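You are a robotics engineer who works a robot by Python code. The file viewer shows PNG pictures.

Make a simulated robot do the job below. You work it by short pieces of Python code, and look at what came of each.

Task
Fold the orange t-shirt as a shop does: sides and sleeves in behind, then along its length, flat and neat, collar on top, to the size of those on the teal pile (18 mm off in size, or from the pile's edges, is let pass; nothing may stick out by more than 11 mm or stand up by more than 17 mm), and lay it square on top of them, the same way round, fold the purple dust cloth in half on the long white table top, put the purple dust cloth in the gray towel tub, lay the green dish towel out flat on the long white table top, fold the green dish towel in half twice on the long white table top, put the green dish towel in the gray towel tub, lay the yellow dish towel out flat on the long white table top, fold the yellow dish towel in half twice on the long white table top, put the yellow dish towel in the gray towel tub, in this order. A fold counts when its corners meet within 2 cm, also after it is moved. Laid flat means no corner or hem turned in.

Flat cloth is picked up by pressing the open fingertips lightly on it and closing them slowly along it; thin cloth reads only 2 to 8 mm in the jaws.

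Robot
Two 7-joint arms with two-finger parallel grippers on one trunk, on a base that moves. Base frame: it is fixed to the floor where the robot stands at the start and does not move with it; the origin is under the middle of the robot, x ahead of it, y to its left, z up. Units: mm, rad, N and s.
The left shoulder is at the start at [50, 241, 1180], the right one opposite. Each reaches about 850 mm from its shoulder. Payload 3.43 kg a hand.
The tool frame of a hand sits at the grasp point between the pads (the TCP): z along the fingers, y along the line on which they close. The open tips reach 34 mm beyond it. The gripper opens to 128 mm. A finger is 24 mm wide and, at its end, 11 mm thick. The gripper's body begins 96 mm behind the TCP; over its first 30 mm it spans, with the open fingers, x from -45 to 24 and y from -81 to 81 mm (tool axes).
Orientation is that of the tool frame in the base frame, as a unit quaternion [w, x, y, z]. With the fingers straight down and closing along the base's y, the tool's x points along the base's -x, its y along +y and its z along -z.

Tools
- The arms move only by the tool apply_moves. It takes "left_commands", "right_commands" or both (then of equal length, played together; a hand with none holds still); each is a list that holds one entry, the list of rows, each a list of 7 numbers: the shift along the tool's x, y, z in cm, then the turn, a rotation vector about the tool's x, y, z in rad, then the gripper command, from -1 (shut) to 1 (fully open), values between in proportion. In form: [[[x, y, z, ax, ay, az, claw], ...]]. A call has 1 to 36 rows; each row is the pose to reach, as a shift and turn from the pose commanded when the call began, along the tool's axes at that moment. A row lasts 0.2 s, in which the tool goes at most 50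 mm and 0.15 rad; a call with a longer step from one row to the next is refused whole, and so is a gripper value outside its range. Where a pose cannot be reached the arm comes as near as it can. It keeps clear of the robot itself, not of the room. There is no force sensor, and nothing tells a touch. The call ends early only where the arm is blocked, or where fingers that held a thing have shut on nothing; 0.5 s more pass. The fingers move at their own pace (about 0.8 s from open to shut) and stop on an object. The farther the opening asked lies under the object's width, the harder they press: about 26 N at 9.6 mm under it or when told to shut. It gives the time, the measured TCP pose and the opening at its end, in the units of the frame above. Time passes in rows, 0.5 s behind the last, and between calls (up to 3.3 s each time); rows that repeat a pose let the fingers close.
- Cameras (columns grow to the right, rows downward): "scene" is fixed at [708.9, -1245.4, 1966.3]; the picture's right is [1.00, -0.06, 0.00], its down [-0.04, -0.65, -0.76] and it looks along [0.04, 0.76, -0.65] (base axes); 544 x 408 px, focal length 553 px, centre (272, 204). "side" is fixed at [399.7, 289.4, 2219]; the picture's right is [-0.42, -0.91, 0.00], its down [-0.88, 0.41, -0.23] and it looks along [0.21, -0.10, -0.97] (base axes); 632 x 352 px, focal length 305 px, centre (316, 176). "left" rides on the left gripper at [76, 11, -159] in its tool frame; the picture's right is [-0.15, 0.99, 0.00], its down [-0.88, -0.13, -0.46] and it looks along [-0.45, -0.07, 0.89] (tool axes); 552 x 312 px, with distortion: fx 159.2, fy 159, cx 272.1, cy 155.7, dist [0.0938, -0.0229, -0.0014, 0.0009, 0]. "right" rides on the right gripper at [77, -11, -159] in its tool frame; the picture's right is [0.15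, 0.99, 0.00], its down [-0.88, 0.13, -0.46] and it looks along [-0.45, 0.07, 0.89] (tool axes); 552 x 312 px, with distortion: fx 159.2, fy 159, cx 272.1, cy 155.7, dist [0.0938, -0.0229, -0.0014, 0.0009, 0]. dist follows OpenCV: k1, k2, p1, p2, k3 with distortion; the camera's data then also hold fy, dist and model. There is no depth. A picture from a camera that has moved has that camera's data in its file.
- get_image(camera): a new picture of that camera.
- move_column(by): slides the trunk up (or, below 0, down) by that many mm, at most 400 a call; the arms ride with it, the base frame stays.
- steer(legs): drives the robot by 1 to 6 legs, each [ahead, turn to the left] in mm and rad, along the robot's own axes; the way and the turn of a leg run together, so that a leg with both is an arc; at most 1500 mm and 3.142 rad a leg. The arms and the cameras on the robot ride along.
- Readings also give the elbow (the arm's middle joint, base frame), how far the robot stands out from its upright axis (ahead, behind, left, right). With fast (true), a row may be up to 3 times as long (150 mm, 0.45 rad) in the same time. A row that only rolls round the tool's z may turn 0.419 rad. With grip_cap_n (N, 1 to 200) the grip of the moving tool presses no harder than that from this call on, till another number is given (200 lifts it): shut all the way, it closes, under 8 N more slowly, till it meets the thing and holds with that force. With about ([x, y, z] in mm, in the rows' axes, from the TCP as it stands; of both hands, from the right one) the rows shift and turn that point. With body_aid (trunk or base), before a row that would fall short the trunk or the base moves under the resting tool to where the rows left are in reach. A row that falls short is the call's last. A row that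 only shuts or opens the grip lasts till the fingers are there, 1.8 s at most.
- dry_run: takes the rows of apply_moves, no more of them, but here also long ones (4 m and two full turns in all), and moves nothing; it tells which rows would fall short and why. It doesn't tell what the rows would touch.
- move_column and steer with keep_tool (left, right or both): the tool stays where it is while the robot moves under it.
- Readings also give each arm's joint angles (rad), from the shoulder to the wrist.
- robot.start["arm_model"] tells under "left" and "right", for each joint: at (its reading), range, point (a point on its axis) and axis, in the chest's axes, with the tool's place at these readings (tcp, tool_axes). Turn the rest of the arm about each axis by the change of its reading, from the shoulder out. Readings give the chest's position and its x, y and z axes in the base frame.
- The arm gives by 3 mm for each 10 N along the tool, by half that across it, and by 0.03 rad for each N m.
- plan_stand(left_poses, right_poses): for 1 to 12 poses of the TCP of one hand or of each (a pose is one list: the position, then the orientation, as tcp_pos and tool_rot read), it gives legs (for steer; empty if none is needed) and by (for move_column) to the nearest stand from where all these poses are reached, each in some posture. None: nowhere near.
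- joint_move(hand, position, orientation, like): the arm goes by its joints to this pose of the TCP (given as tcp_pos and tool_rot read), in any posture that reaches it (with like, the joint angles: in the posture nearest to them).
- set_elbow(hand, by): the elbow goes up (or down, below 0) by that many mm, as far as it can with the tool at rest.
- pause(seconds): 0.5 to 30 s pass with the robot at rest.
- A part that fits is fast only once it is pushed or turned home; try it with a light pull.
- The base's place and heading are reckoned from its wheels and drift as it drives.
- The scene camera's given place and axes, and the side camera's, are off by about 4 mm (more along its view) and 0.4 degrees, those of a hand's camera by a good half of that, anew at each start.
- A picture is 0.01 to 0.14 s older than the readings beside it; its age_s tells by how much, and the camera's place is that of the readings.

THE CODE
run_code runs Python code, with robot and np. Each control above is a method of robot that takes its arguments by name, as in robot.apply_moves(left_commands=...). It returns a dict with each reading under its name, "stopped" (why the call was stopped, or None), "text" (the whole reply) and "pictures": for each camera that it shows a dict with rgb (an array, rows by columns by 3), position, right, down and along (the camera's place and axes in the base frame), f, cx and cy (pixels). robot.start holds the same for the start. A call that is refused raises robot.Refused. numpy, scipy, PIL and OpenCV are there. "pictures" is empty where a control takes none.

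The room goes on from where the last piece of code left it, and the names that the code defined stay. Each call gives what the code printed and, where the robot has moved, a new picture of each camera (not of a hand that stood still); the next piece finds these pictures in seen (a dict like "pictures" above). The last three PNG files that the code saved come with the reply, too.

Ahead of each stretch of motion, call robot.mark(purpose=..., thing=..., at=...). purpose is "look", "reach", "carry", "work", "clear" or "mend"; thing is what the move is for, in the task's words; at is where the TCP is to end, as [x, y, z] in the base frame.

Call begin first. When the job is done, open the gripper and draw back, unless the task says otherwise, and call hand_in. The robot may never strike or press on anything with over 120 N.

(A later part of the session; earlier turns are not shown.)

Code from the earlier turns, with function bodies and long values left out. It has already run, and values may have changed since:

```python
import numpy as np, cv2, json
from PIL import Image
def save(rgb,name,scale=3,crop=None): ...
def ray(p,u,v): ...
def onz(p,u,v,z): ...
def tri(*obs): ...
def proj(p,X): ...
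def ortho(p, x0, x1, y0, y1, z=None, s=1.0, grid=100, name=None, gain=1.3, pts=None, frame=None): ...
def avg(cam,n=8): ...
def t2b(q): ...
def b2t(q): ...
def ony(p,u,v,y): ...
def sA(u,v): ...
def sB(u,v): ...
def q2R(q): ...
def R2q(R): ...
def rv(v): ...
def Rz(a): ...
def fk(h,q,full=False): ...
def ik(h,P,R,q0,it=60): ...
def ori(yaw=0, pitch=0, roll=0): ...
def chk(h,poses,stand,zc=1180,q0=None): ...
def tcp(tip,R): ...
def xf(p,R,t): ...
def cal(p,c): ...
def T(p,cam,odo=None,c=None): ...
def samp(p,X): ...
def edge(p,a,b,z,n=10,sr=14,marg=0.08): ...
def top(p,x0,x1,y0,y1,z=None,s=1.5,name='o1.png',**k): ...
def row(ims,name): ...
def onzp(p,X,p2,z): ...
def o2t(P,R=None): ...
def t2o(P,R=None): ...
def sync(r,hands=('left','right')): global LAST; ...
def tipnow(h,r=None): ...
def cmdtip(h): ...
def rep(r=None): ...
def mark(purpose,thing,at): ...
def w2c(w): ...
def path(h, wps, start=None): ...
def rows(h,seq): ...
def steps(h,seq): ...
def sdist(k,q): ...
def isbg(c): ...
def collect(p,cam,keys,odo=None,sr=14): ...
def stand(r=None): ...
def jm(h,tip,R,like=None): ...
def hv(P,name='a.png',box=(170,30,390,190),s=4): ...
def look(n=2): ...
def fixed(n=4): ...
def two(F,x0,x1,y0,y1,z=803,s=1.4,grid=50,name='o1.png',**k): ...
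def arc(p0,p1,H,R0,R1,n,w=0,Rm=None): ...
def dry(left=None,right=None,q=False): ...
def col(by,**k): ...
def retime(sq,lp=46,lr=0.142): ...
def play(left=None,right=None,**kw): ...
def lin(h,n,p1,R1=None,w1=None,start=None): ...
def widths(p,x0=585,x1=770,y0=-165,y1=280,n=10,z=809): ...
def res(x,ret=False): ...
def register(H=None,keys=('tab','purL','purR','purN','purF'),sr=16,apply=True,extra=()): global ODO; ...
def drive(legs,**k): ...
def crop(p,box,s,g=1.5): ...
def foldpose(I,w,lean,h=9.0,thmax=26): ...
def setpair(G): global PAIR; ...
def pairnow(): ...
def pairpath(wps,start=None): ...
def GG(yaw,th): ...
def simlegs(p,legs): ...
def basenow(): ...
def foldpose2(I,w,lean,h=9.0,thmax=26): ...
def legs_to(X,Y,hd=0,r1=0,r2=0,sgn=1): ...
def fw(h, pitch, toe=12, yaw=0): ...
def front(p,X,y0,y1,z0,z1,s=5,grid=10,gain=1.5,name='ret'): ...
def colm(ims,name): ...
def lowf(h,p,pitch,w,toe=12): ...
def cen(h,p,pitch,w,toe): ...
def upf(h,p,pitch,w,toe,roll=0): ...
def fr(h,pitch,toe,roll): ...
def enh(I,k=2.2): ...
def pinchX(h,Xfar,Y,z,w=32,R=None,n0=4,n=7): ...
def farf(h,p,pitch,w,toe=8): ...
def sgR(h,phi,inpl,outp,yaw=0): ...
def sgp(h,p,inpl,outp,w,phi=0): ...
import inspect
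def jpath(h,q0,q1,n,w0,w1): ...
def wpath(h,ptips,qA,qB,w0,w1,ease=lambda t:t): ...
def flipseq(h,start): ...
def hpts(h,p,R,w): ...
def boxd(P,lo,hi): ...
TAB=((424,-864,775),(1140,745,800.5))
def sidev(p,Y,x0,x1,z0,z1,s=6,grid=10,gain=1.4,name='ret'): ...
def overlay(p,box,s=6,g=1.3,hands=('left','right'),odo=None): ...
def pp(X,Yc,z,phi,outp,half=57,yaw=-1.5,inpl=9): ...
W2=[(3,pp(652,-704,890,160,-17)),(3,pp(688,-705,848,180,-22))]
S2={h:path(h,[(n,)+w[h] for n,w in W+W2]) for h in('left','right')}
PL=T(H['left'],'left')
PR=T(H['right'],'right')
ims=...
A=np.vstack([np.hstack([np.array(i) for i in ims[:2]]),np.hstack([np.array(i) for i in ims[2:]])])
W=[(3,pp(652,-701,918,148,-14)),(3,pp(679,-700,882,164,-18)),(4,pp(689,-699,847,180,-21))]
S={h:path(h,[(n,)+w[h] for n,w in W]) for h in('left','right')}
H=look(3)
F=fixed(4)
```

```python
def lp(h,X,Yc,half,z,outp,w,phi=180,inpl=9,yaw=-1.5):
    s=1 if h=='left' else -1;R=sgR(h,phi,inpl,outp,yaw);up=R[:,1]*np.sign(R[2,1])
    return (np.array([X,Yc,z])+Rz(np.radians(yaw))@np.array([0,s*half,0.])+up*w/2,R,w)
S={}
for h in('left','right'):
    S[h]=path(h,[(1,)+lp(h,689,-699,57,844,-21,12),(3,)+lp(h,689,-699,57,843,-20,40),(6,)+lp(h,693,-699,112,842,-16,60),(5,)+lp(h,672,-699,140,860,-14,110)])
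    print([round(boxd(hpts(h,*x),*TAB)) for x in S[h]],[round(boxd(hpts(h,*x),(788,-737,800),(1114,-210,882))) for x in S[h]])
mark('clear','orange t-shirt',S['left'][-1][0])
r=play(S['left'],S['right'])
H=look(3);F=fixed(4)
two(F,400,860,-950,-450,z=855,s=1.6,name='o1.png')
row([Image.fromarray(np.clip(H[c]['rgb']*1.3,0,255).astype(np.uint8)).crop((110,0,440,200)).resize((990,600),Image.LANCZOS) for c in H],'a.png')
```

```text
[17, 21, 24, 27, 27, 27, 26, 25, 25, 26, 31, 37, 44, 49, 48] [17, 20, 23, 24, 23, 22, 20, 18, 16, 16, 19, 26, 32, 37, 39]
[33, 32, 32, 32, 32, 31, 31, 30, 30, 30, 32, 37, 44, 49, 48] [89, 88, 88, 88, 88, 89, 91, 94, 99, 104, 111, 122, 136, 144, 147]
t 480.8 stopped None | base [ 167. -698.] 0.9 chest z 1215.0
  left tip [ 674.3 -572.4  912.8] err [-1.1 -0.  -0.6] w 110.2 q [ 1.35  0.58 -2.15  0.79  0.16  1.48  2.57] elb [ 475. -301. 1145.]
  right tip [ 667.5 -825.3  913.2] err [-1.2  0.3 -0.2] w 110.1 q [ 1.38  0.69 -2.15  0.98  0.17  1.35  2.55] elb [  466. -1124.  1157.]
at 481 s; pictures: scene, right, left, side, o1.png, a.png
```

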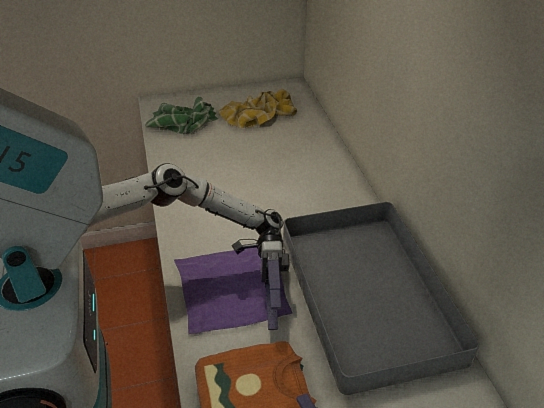

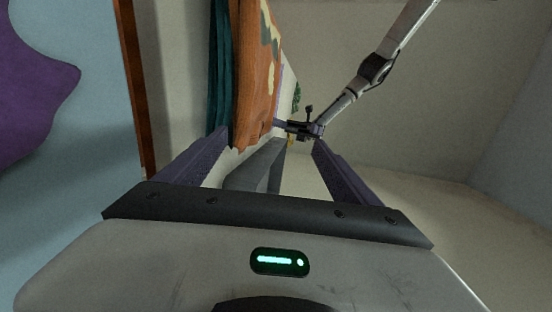

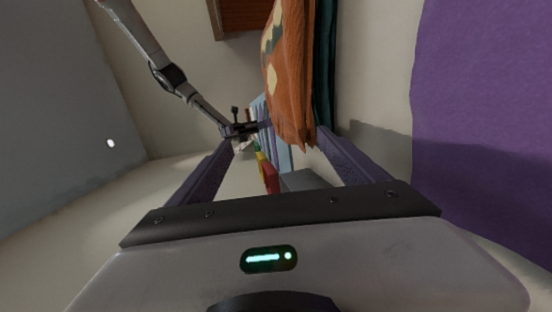

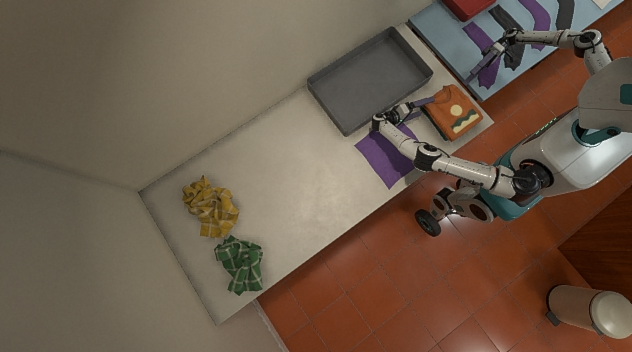

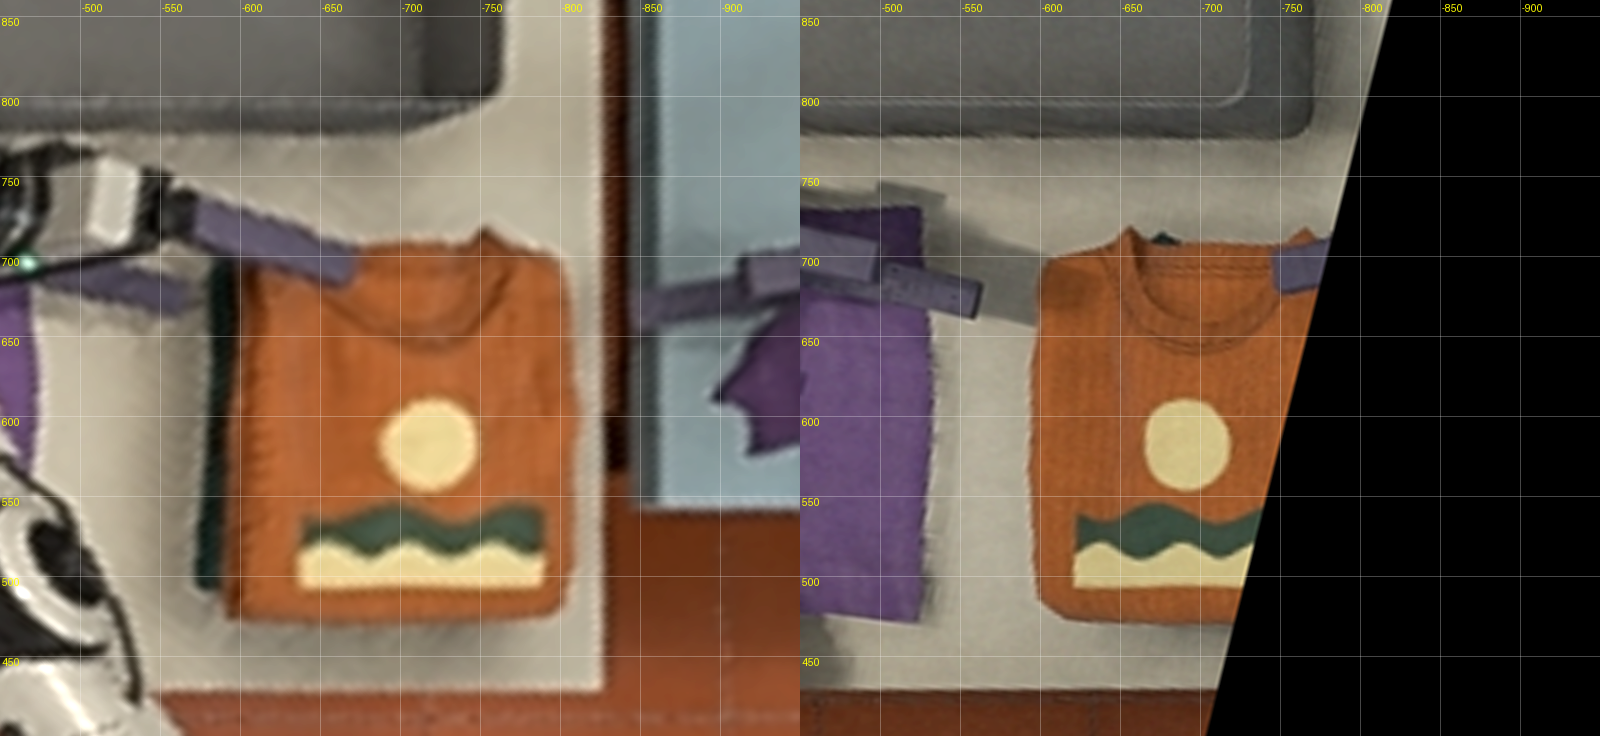

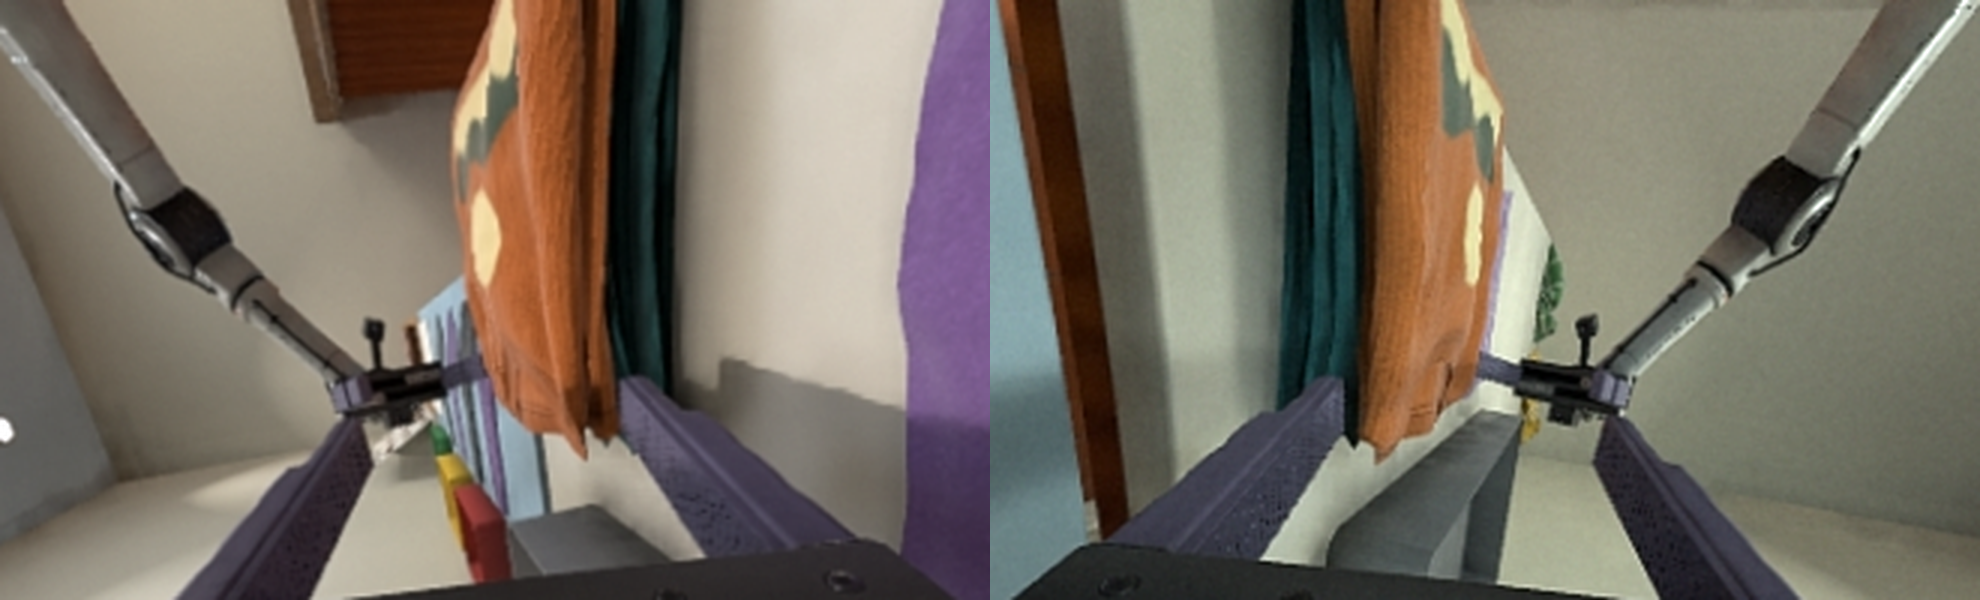

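```python
PL=T(H['left'],'left');PR=T(H['right'],'right');print(PL['position'],PR['position'])
colm([sidev(PL,-602,450,740,790,900,s=4),sidev(PR,-797,450,740,790,900,s=4)],'a.png')
def cenmask(p,box,fn):
    im=p['rgb'].astype(float);sub=im[box[1]:box[3],box[0]:box[2]];m=fn(sub)
    n,lab,stt,c=cv2.connectedComponentsWithStats(m.astype(np.uint8))
    return [(c[i][0]+box[0]+.5,c[i][1]+box[1]+.5,stt[i][4]) for i in range(1,n) if stt[i][4]>15]
fn=lambda s:(s[...,1]>0.8*s[...,0])&(s[...,0]>1.25*s[...,2])&(s[...,0]>130)
for p,b in((F['side'],(440,95,480,135)),(F['scene'],(200,355,280,408)),(PL,(240,0,290,110)),(PR,(240,0,290,110))): print(cenmask(p,b,fn))
ims=[top(P,450,740,-840,-560,z=z,s=2.2,name='ret',grid=20) for z in(860,875) for P in(PL,PR,F['side'],F['scene'])]
A=np.vstack([np.hstack([np.array(i) for i in ims[:4]]),np.hstack([np.array(i) for i in ims[4:]])]);Image.fromarray(A).save('b.png')
```

```text
[ 634.189 -369.765  953.742] [  616.236 -1024.565   952.285]
[(np.float64(474.5333333333333), np.float64(103.26666666666667), np.int32(30)), (np.float64(456.4684210526316), np.float64(110.3), np.int32(95)), (np.float64(465.6212121212121), np.float64(123.38636363636364), np.int32(132))]
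[(np.float64(213.15601965601965), np.float64(386.6277641277641), np.int32(407)), (np.float64(248.50947867298578), np.float64(384.5592417061611), np.int32(422))]
[(np.float64(272.52366863905326), np.float64(25.097633136094675), np.int32(338)), (np.float64(271.463133640553), np.float64(79.32027649769586), np.int32(217))]
[(np.float64(270.182119205298), np.float64(20.47682119205298), np.int32(302)), (np.float64(271.32954545454544), np.float64(78.2784090909091), np.int32(176))]
at 481 s; pictures: a.png
```

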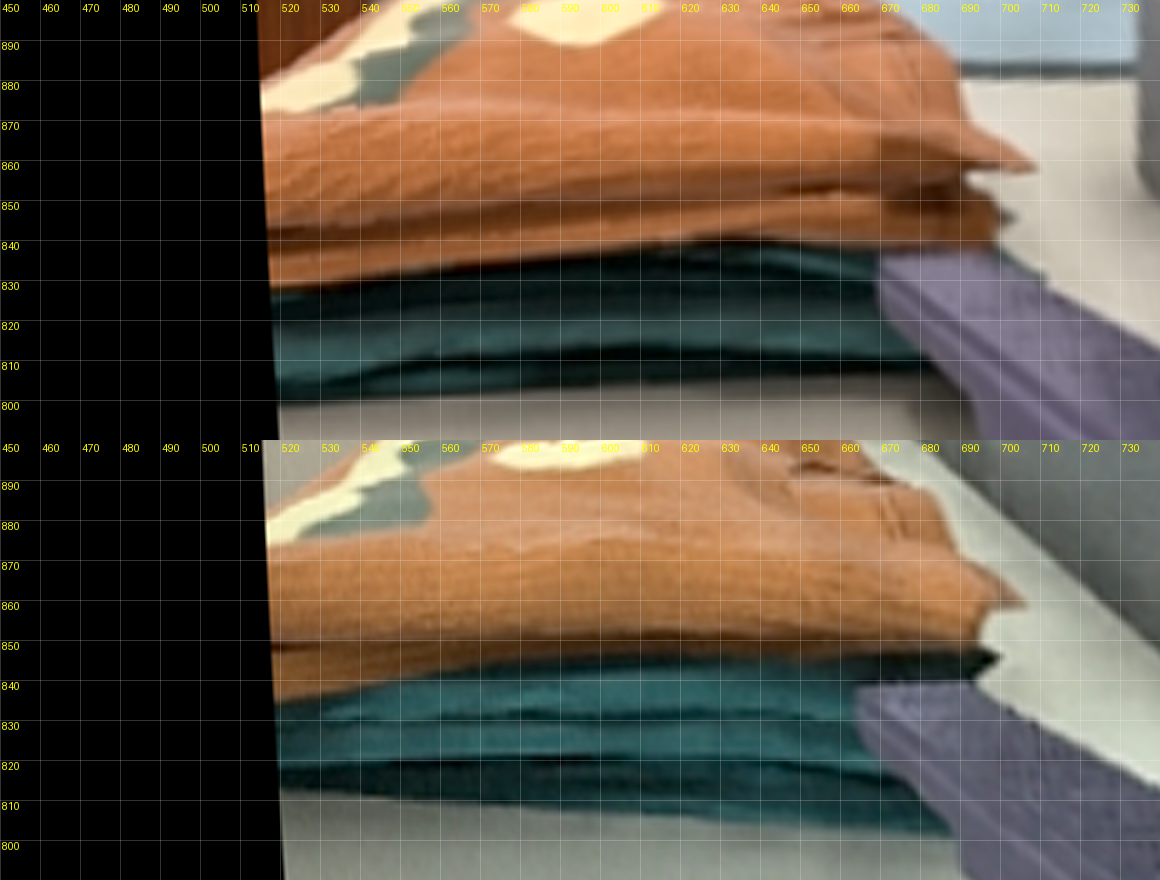

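```python
print(tri((PL,271.46,79.32),(PR,271.33,78.28)))
print(tri((F['side'],456.47,110.3),(F['scene'],248.5,384.56)))
print(tri((PL,271.46,79.32),(PR,271.33,78.28),(F['side'],456.47,110.3),(F['scene'],248.5,384.56)))
Image.fromarray(A).save('b.png')
```

```text
(array([ 580.445, -697.301,  872.935]), [0.2, 0.2])
(array([ 580.018, -704.412,  876.734]), [0.0, 0.0])
(array([ 580.267, -703.802,  873.827]), [2.5, 1.2, 2.1, 1.0])
at 481 s; pictures: none, as the robot has not moved
```

View /workdir/runs/start0/b.png

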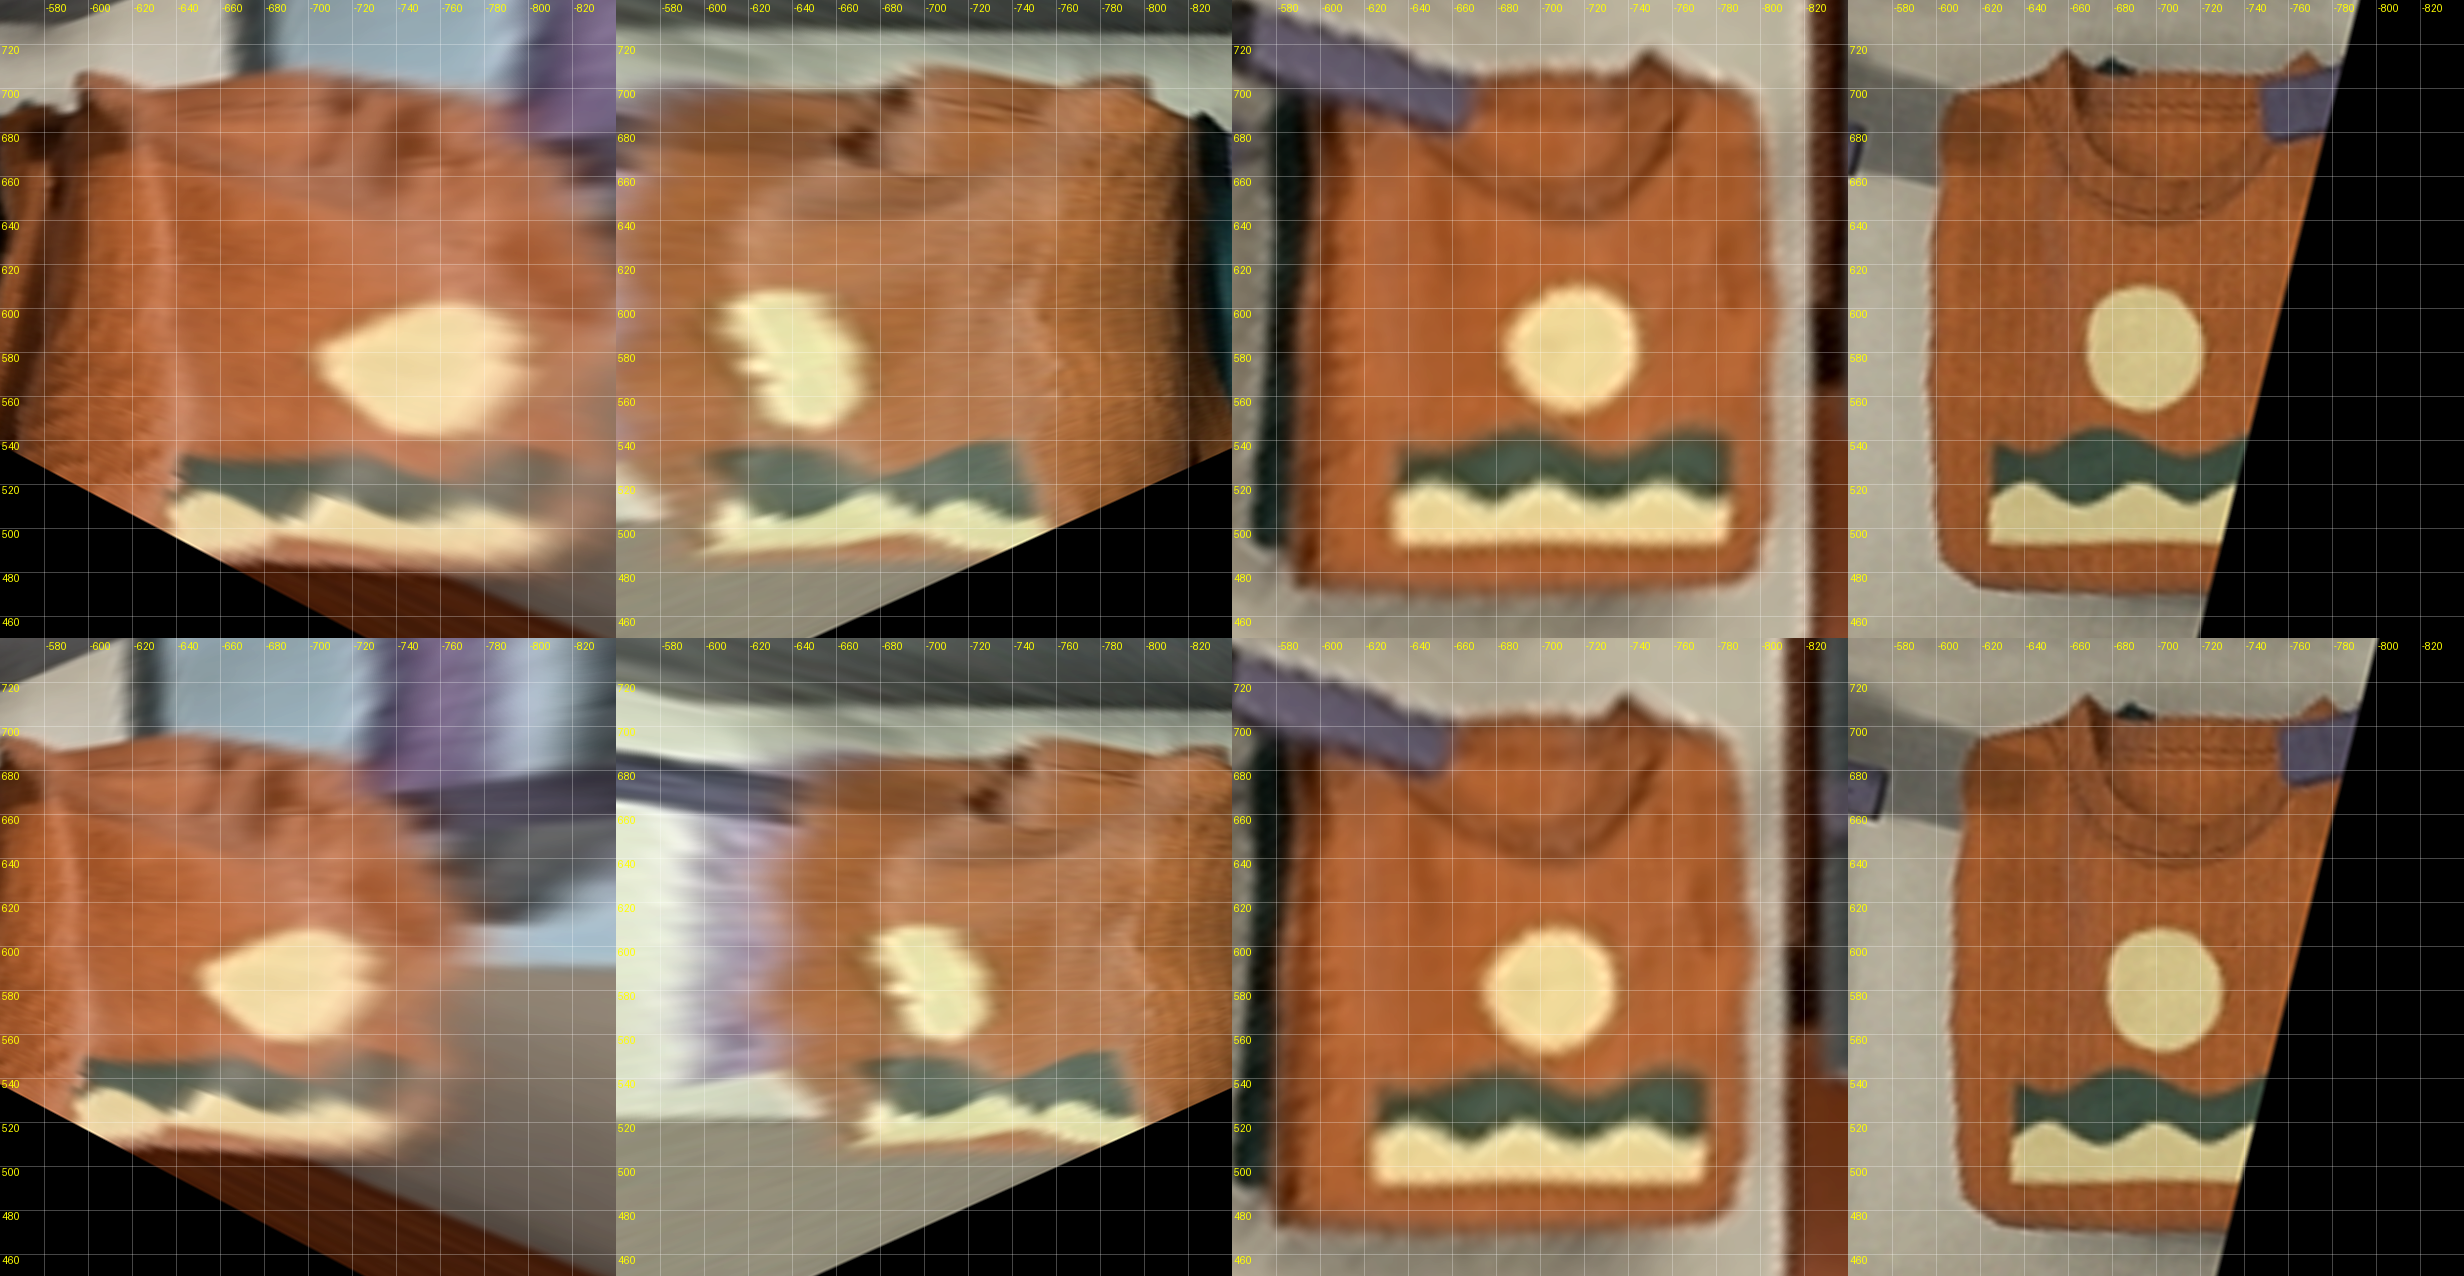

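```python
S={}
for h in('left','right'):
    f=lambda X,half,z,o=-8:lp(h,X,-698,half,z,o,80,inpl=2)
    S[h]=path(h,[(3,)+f(650,105,897,-12),(5,)+f(602,24,896),(4,)+f(600,22,860),(1,)+f(600,22,860),(3,)+f(585,24,893)])
    print([round(boxd(hpts(h,*x),*TAB)) for x in S[h]])
mark('work','orange t-shirt',S['left'][11][0])
r=play(S['left'][:13],S['right'][:13]);H1=look(2)
r=play(S['left'][13:],S['right'][13:])
H=look(3);F=fixed(4)
two(F,400,860,-950,-450,z=860,s=1.6,name='o1.png')
colm([Image.fromarray(np.hstack([np.array(Image.fromarray(np.clip(G[c]['rgb']*1.3,0,255).astype(np.uint8)).crop((110,0,440,200)).resize((825,500),Image.LANCZOS)) for c in G])) for G in(H1,H)],'a.png')
```

```text
[59, 75, 83, 80, 77, 75, 73, 73, 67, 55, 42, 37, 37, 45, 61, 70]
[59, 75, 86, 85, 84, 77, 73, 73, 67, 55, 42, 37, 37, 45, 61, 70]
t 483.6 stopped None | base [ 167. -698.] 0.9 chest z 1214.8
  left tip [ 599.5 -681.9  899.9] err [-0.9 -0.3  0.3] w 80.2 q [ 1.29  0.72 -2.08  1.42  0.29  0.92  2.34] elb [ 447. -266. 1137.]
  right tip [ 598.8 -714.5  900.4] err [-0.7 -0.1  0.8] w 79.8 q [ 1.26  0.78 -2.05  1.51  0.31  0.84  2.3 ] elb [  442. -1144.  1135.]
t 486.1 stopped None | base [ 167. -698.] 0.9 chest z 1214.7
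  left tip [ 585.  -679.2  932.5] err [-0.4  0.4 -0.1] w 80.4 q [ 1.37  0.8  -2.1   1.58  0.27  0.86  2.37] elb [ 436. -245. 1159.]
  right tip [ 583.4 -716.1  932.8] err [-1.1  0.3  0.2] w 80.1 q [ 1.34  0.86 -2.07  1.66  0.29  0.77  2.33] elb [  430. -1163.  1155.]
at 486 s; pictures: scene, right, left, side, o1.png, a.png
```

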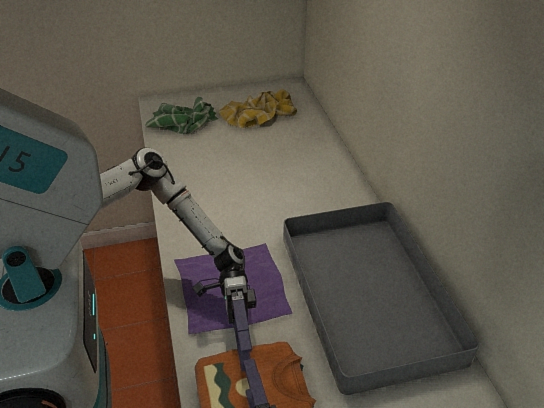

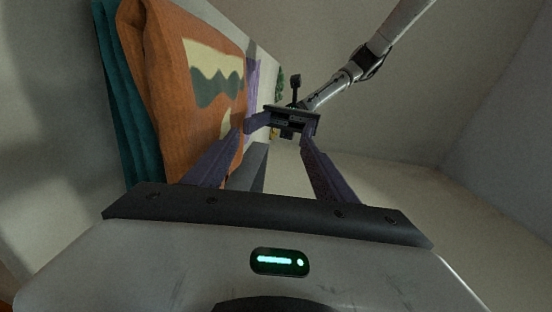

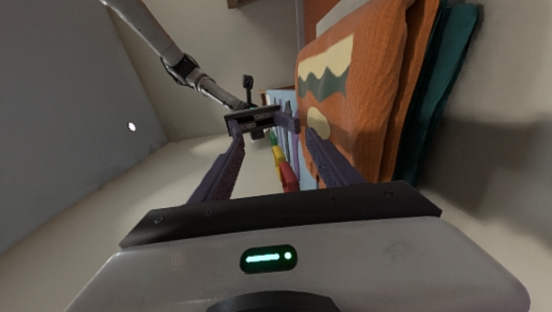

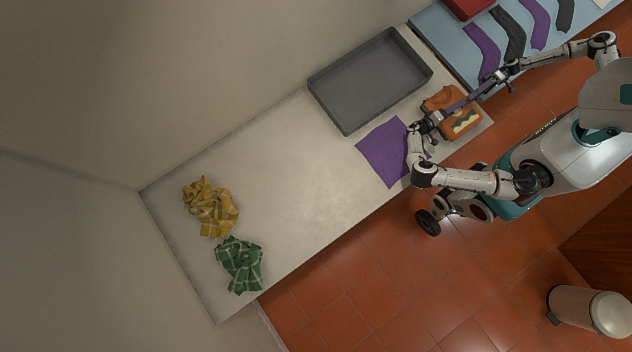

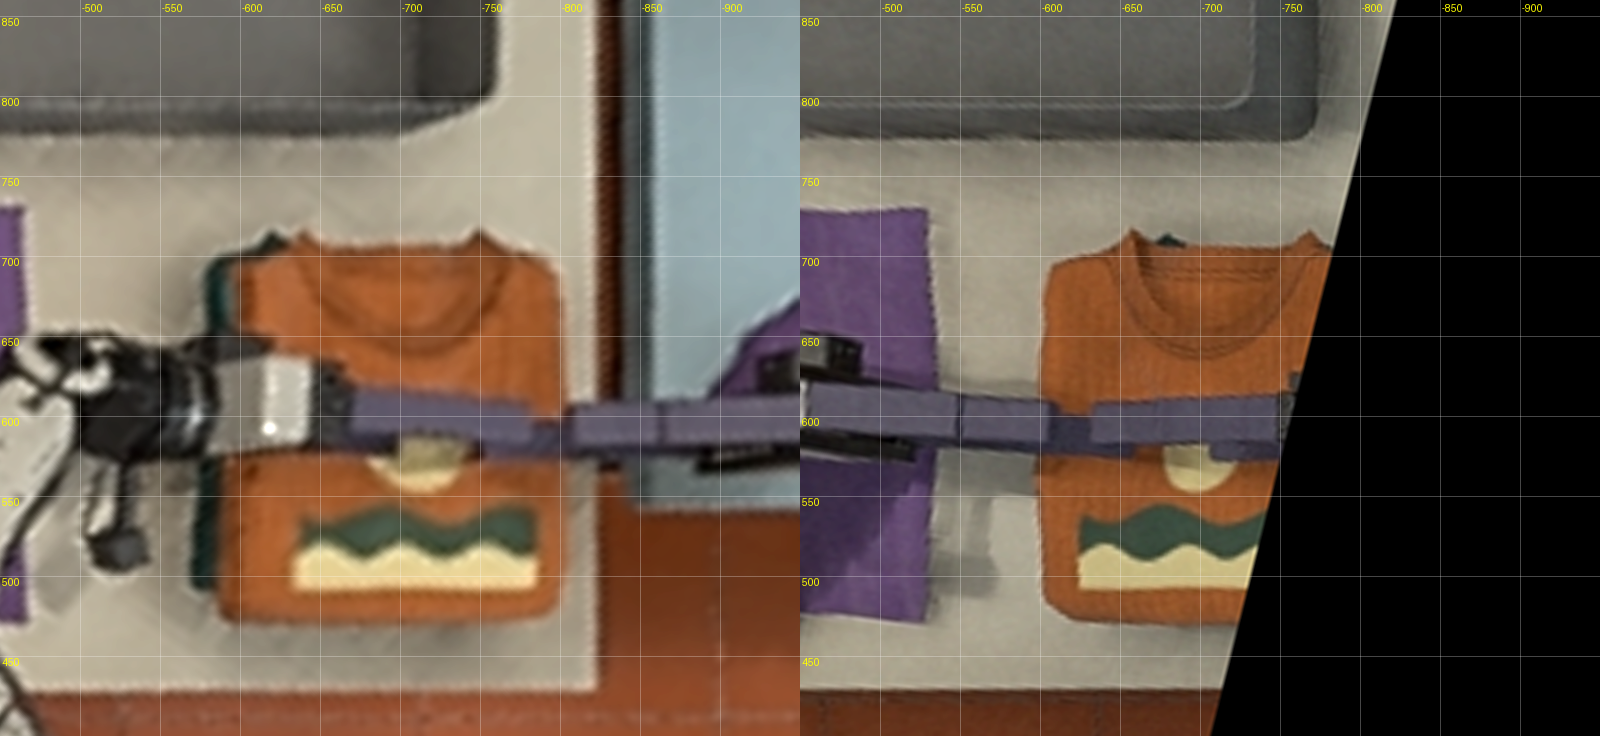

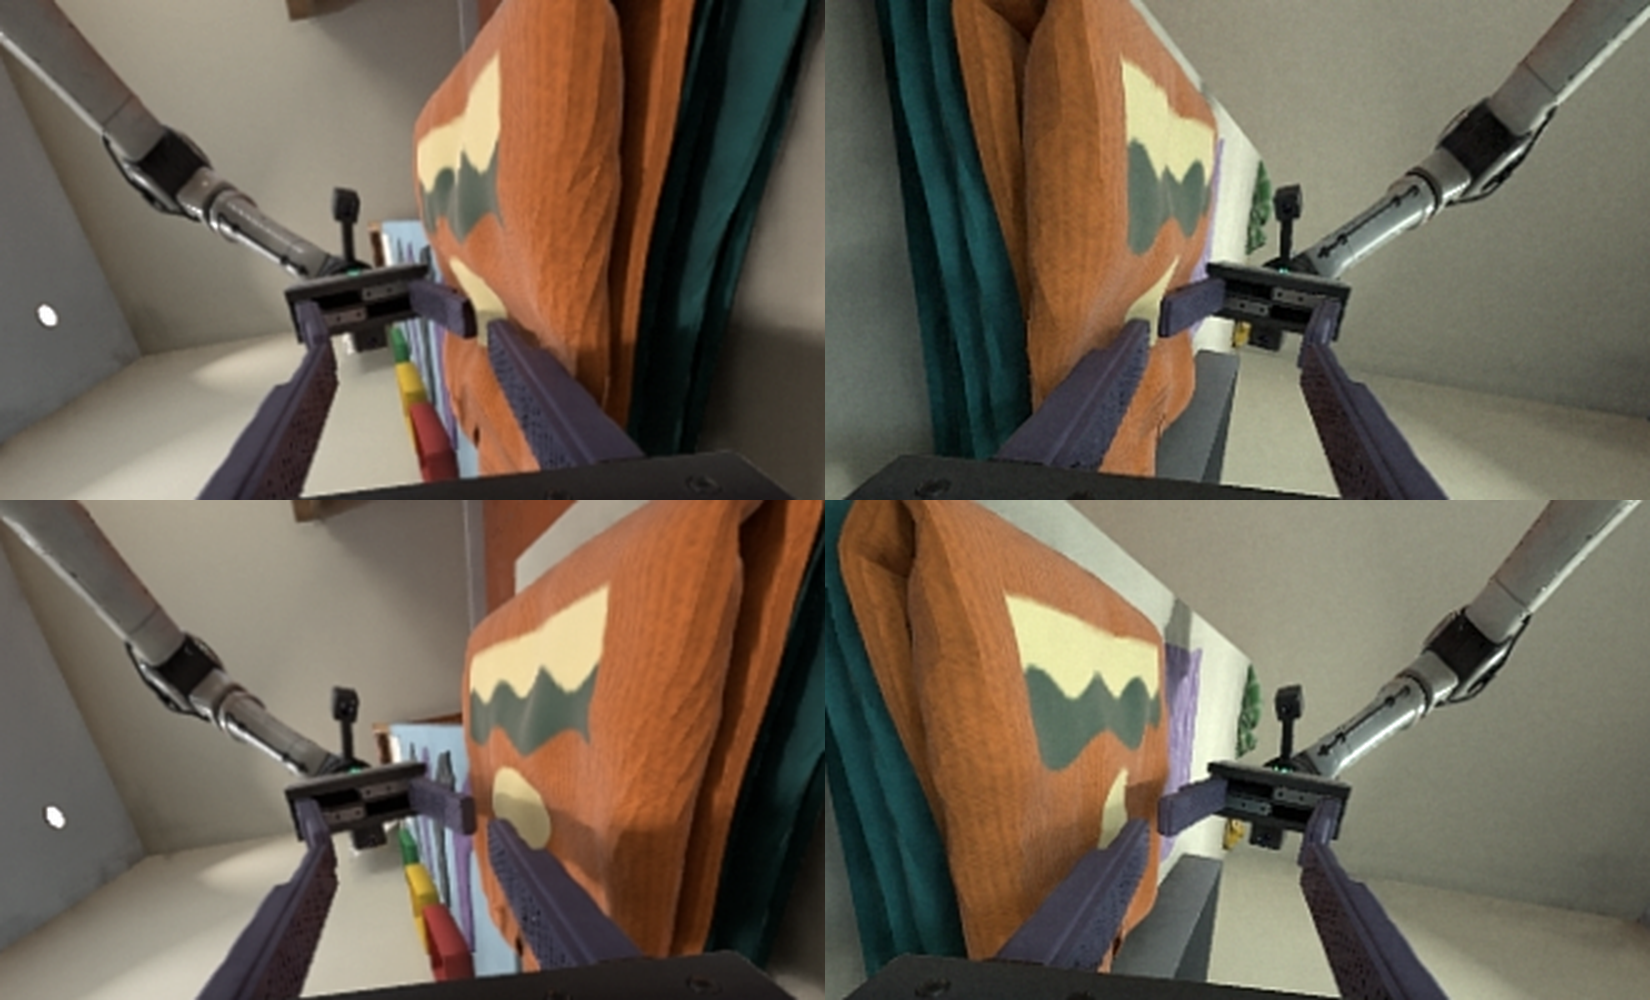

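```python
PL=T(H['left'],'left');PR=T(H['right'],'right');print(PL['position'],PR['position'])
colm([sidev(PL,-602,440,700,790,900,s=4.5),sidev(PR,-797,440,700,790,900,s=4.5)],'a.png')
ims=[top(P,450,740,-840,-560,z=z,s=1.7,name='ret',grid=20) for z in(858,864,870) for P in(PL,PR,F['side'],F['scene'])]
A=np.vstack([np.hstack([np.array(i) for i in ims[k:k+4]]) for k in(0,4,8)]);Image.fromarray(A).save('b.png')
```

```text
[ 519.115 -480.092  951.114] [ 506.733 -910.353  949.986]
at 486 s; pictures: a.png, b.png
```

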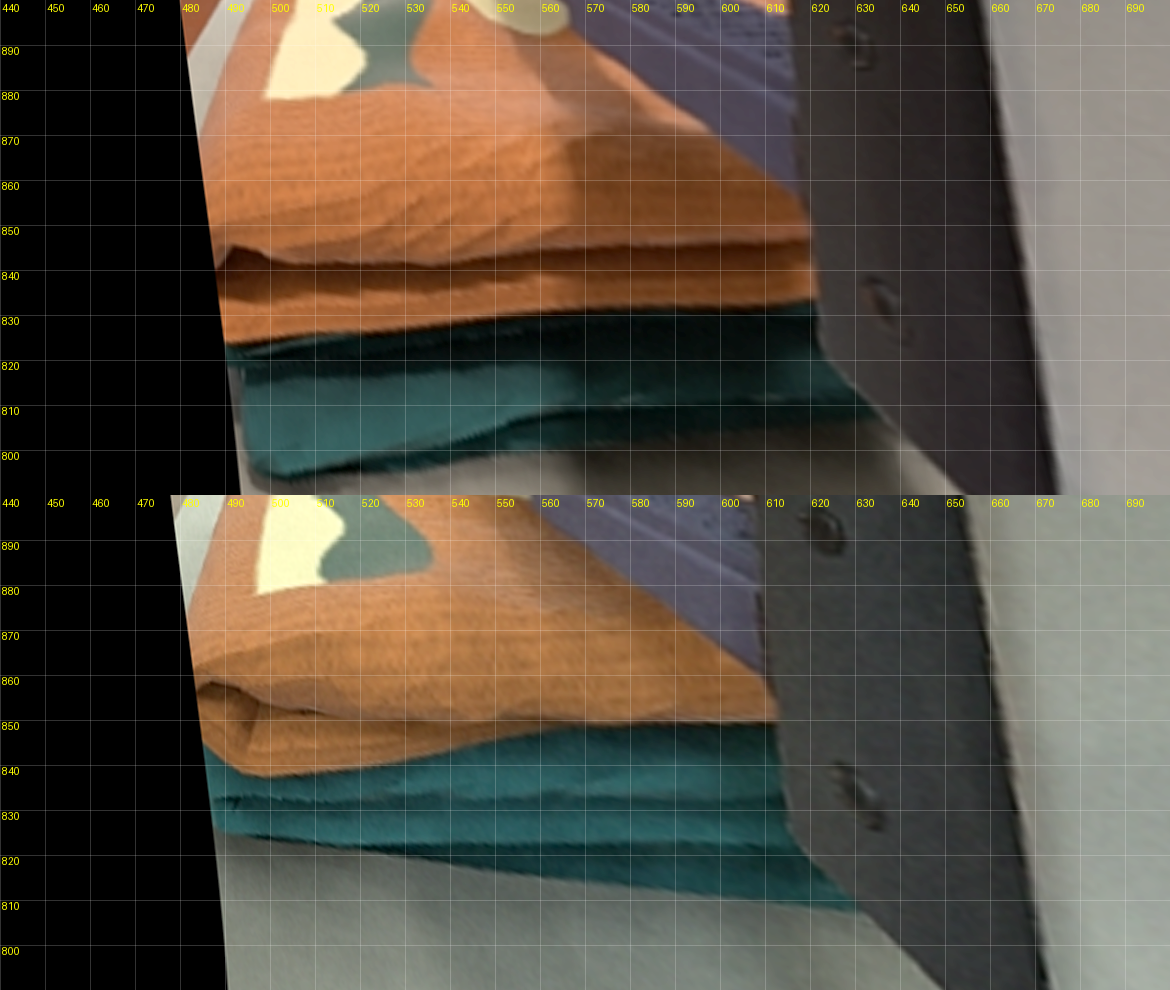

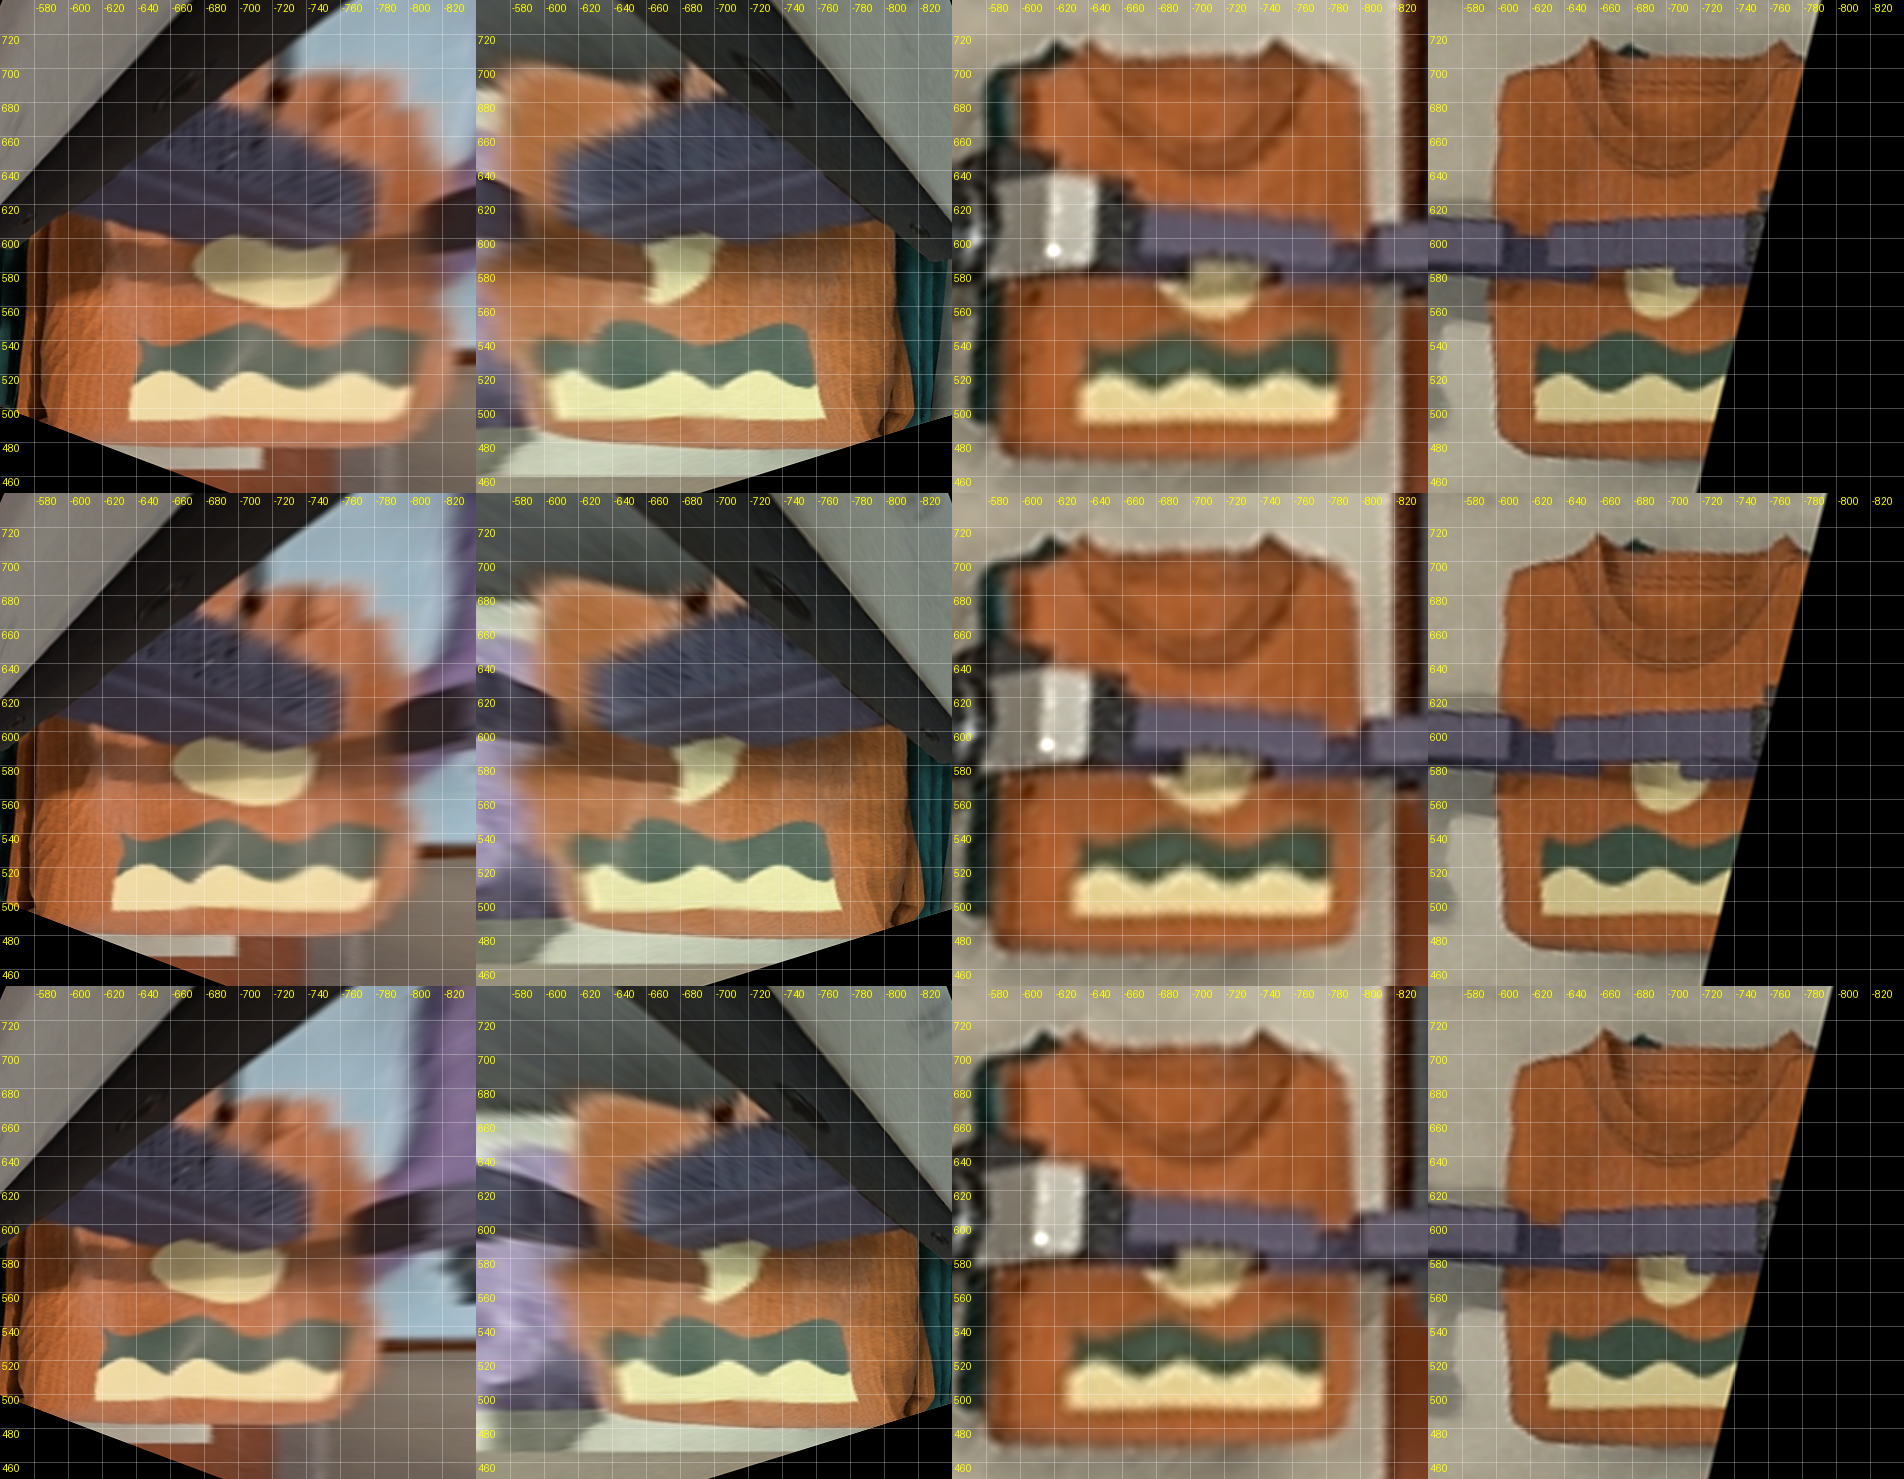

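```python
S={}
for h in('left','right'):
    f=lambda X,half,z,o=-10:lp(h,X,-697,half,z,o,70,inpl=2)
    S[h]=path(h,[(3,)+f(540,24,890),(4,)+f(535,22,854),(1,)+f(535,22,854),(3,)+f(545,22,888),(3,)+f(625,22,889),(4,)+f(634,22,853),(1,)+f(634,22,853),(3,)+f(630,26,890),(4,)+f(610,110,925,-16)])
mark('work','orange t-shirt',S['left'][7][0])
r=play(S['left'][:8],S['right'][:8])
r=play(S['left'][8:19],S['right'][8:19])
mark('clear','orange t-shirt',S['left'][-1][0])
r=play(S['left'][19:],S['right'][19:])
H=look(3);F=fixed(6)
PL=T(H['left'],'left');PR=T(H['right'],'right');print(PL['position'],PR['position'])
colm([sidev(PL,-602,440,740,790,900,s=4.5),sidev(PR,-797,440,740,790,900,s=4.5)],'a.png')
ims=[top(P,450,740,-840,-560,z=z,s=1.7,name='ret',grid=20) for z in(854,860,866) for P in(PL,PR,F['side'],F['scene'])]
A=np.vstack([np.hstack([np.array(i) for i in ims[k:k+4]]) for k in(0,4,8)]);Image.fromarray(A).save('b.png')
```

```text
t 487.8 stopped None | base [ 167. -698.] 0.9 chest z 1215.9
  left tip [ 534.9 -681.   889. ] err [-0.5  0.1  0.5] w 70.2 q [ 1.26  0.84 -2.1   1.67  0.24  0.77  2.25] elb [ 421. -238. 1139.]
  right tip [ 534.1 -712.8  889. ] err [-0.5  0.1  0.5] w 69.9 q [ 1.22  0.89 -2.08  1.74  0.31  0.68  2.17] elb [  416. -1169.  1135.]
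t 490.7 stopped None | base [ 167. -698.] 0.9 chest z 1215.9
  left tip [ 633.6 -681.6  888.4] err [-0.8 -0.5  0.9] w 70.0 q [ 1.27  0.63 -2.07  1.25  0.26  0.99  2.4 ] elb [ 462. -287. 1130.]
  right tip [ 632.6 -712.3  888.7] err [-1.   0.6  1.2] w 69.6 q [ 1.27  0.69 -2.06  1.35  0.31  0.89  2.35] elb [  459. -1123.  1132.]
t 493.0 stopped None | base [ 167. -698.] 0.9 chest z 1214.2
  left tip [ 611.7 -596.6  959. ] err [-0.9  0.1  0.3] w 70.5 q [ 1.61  0.92 -2.23  1.54  0.12  0.99  2.57] elb [ 415. -219. 1209.]
  right tip [ 606.1 -797.5  958.6] err [-1.3 -0.1 -0. ] w 70.0 q [ 1.63  0.99 -2.26  1.66  0.15  0.88  2.55] elb [  407. -1190.  1212.]
[ 546.503 -401.455 1004.079] [ 529.253 -987.141 1002.994]
at 493 s; pictures: scene, right, left, side, a.png, b.png
```

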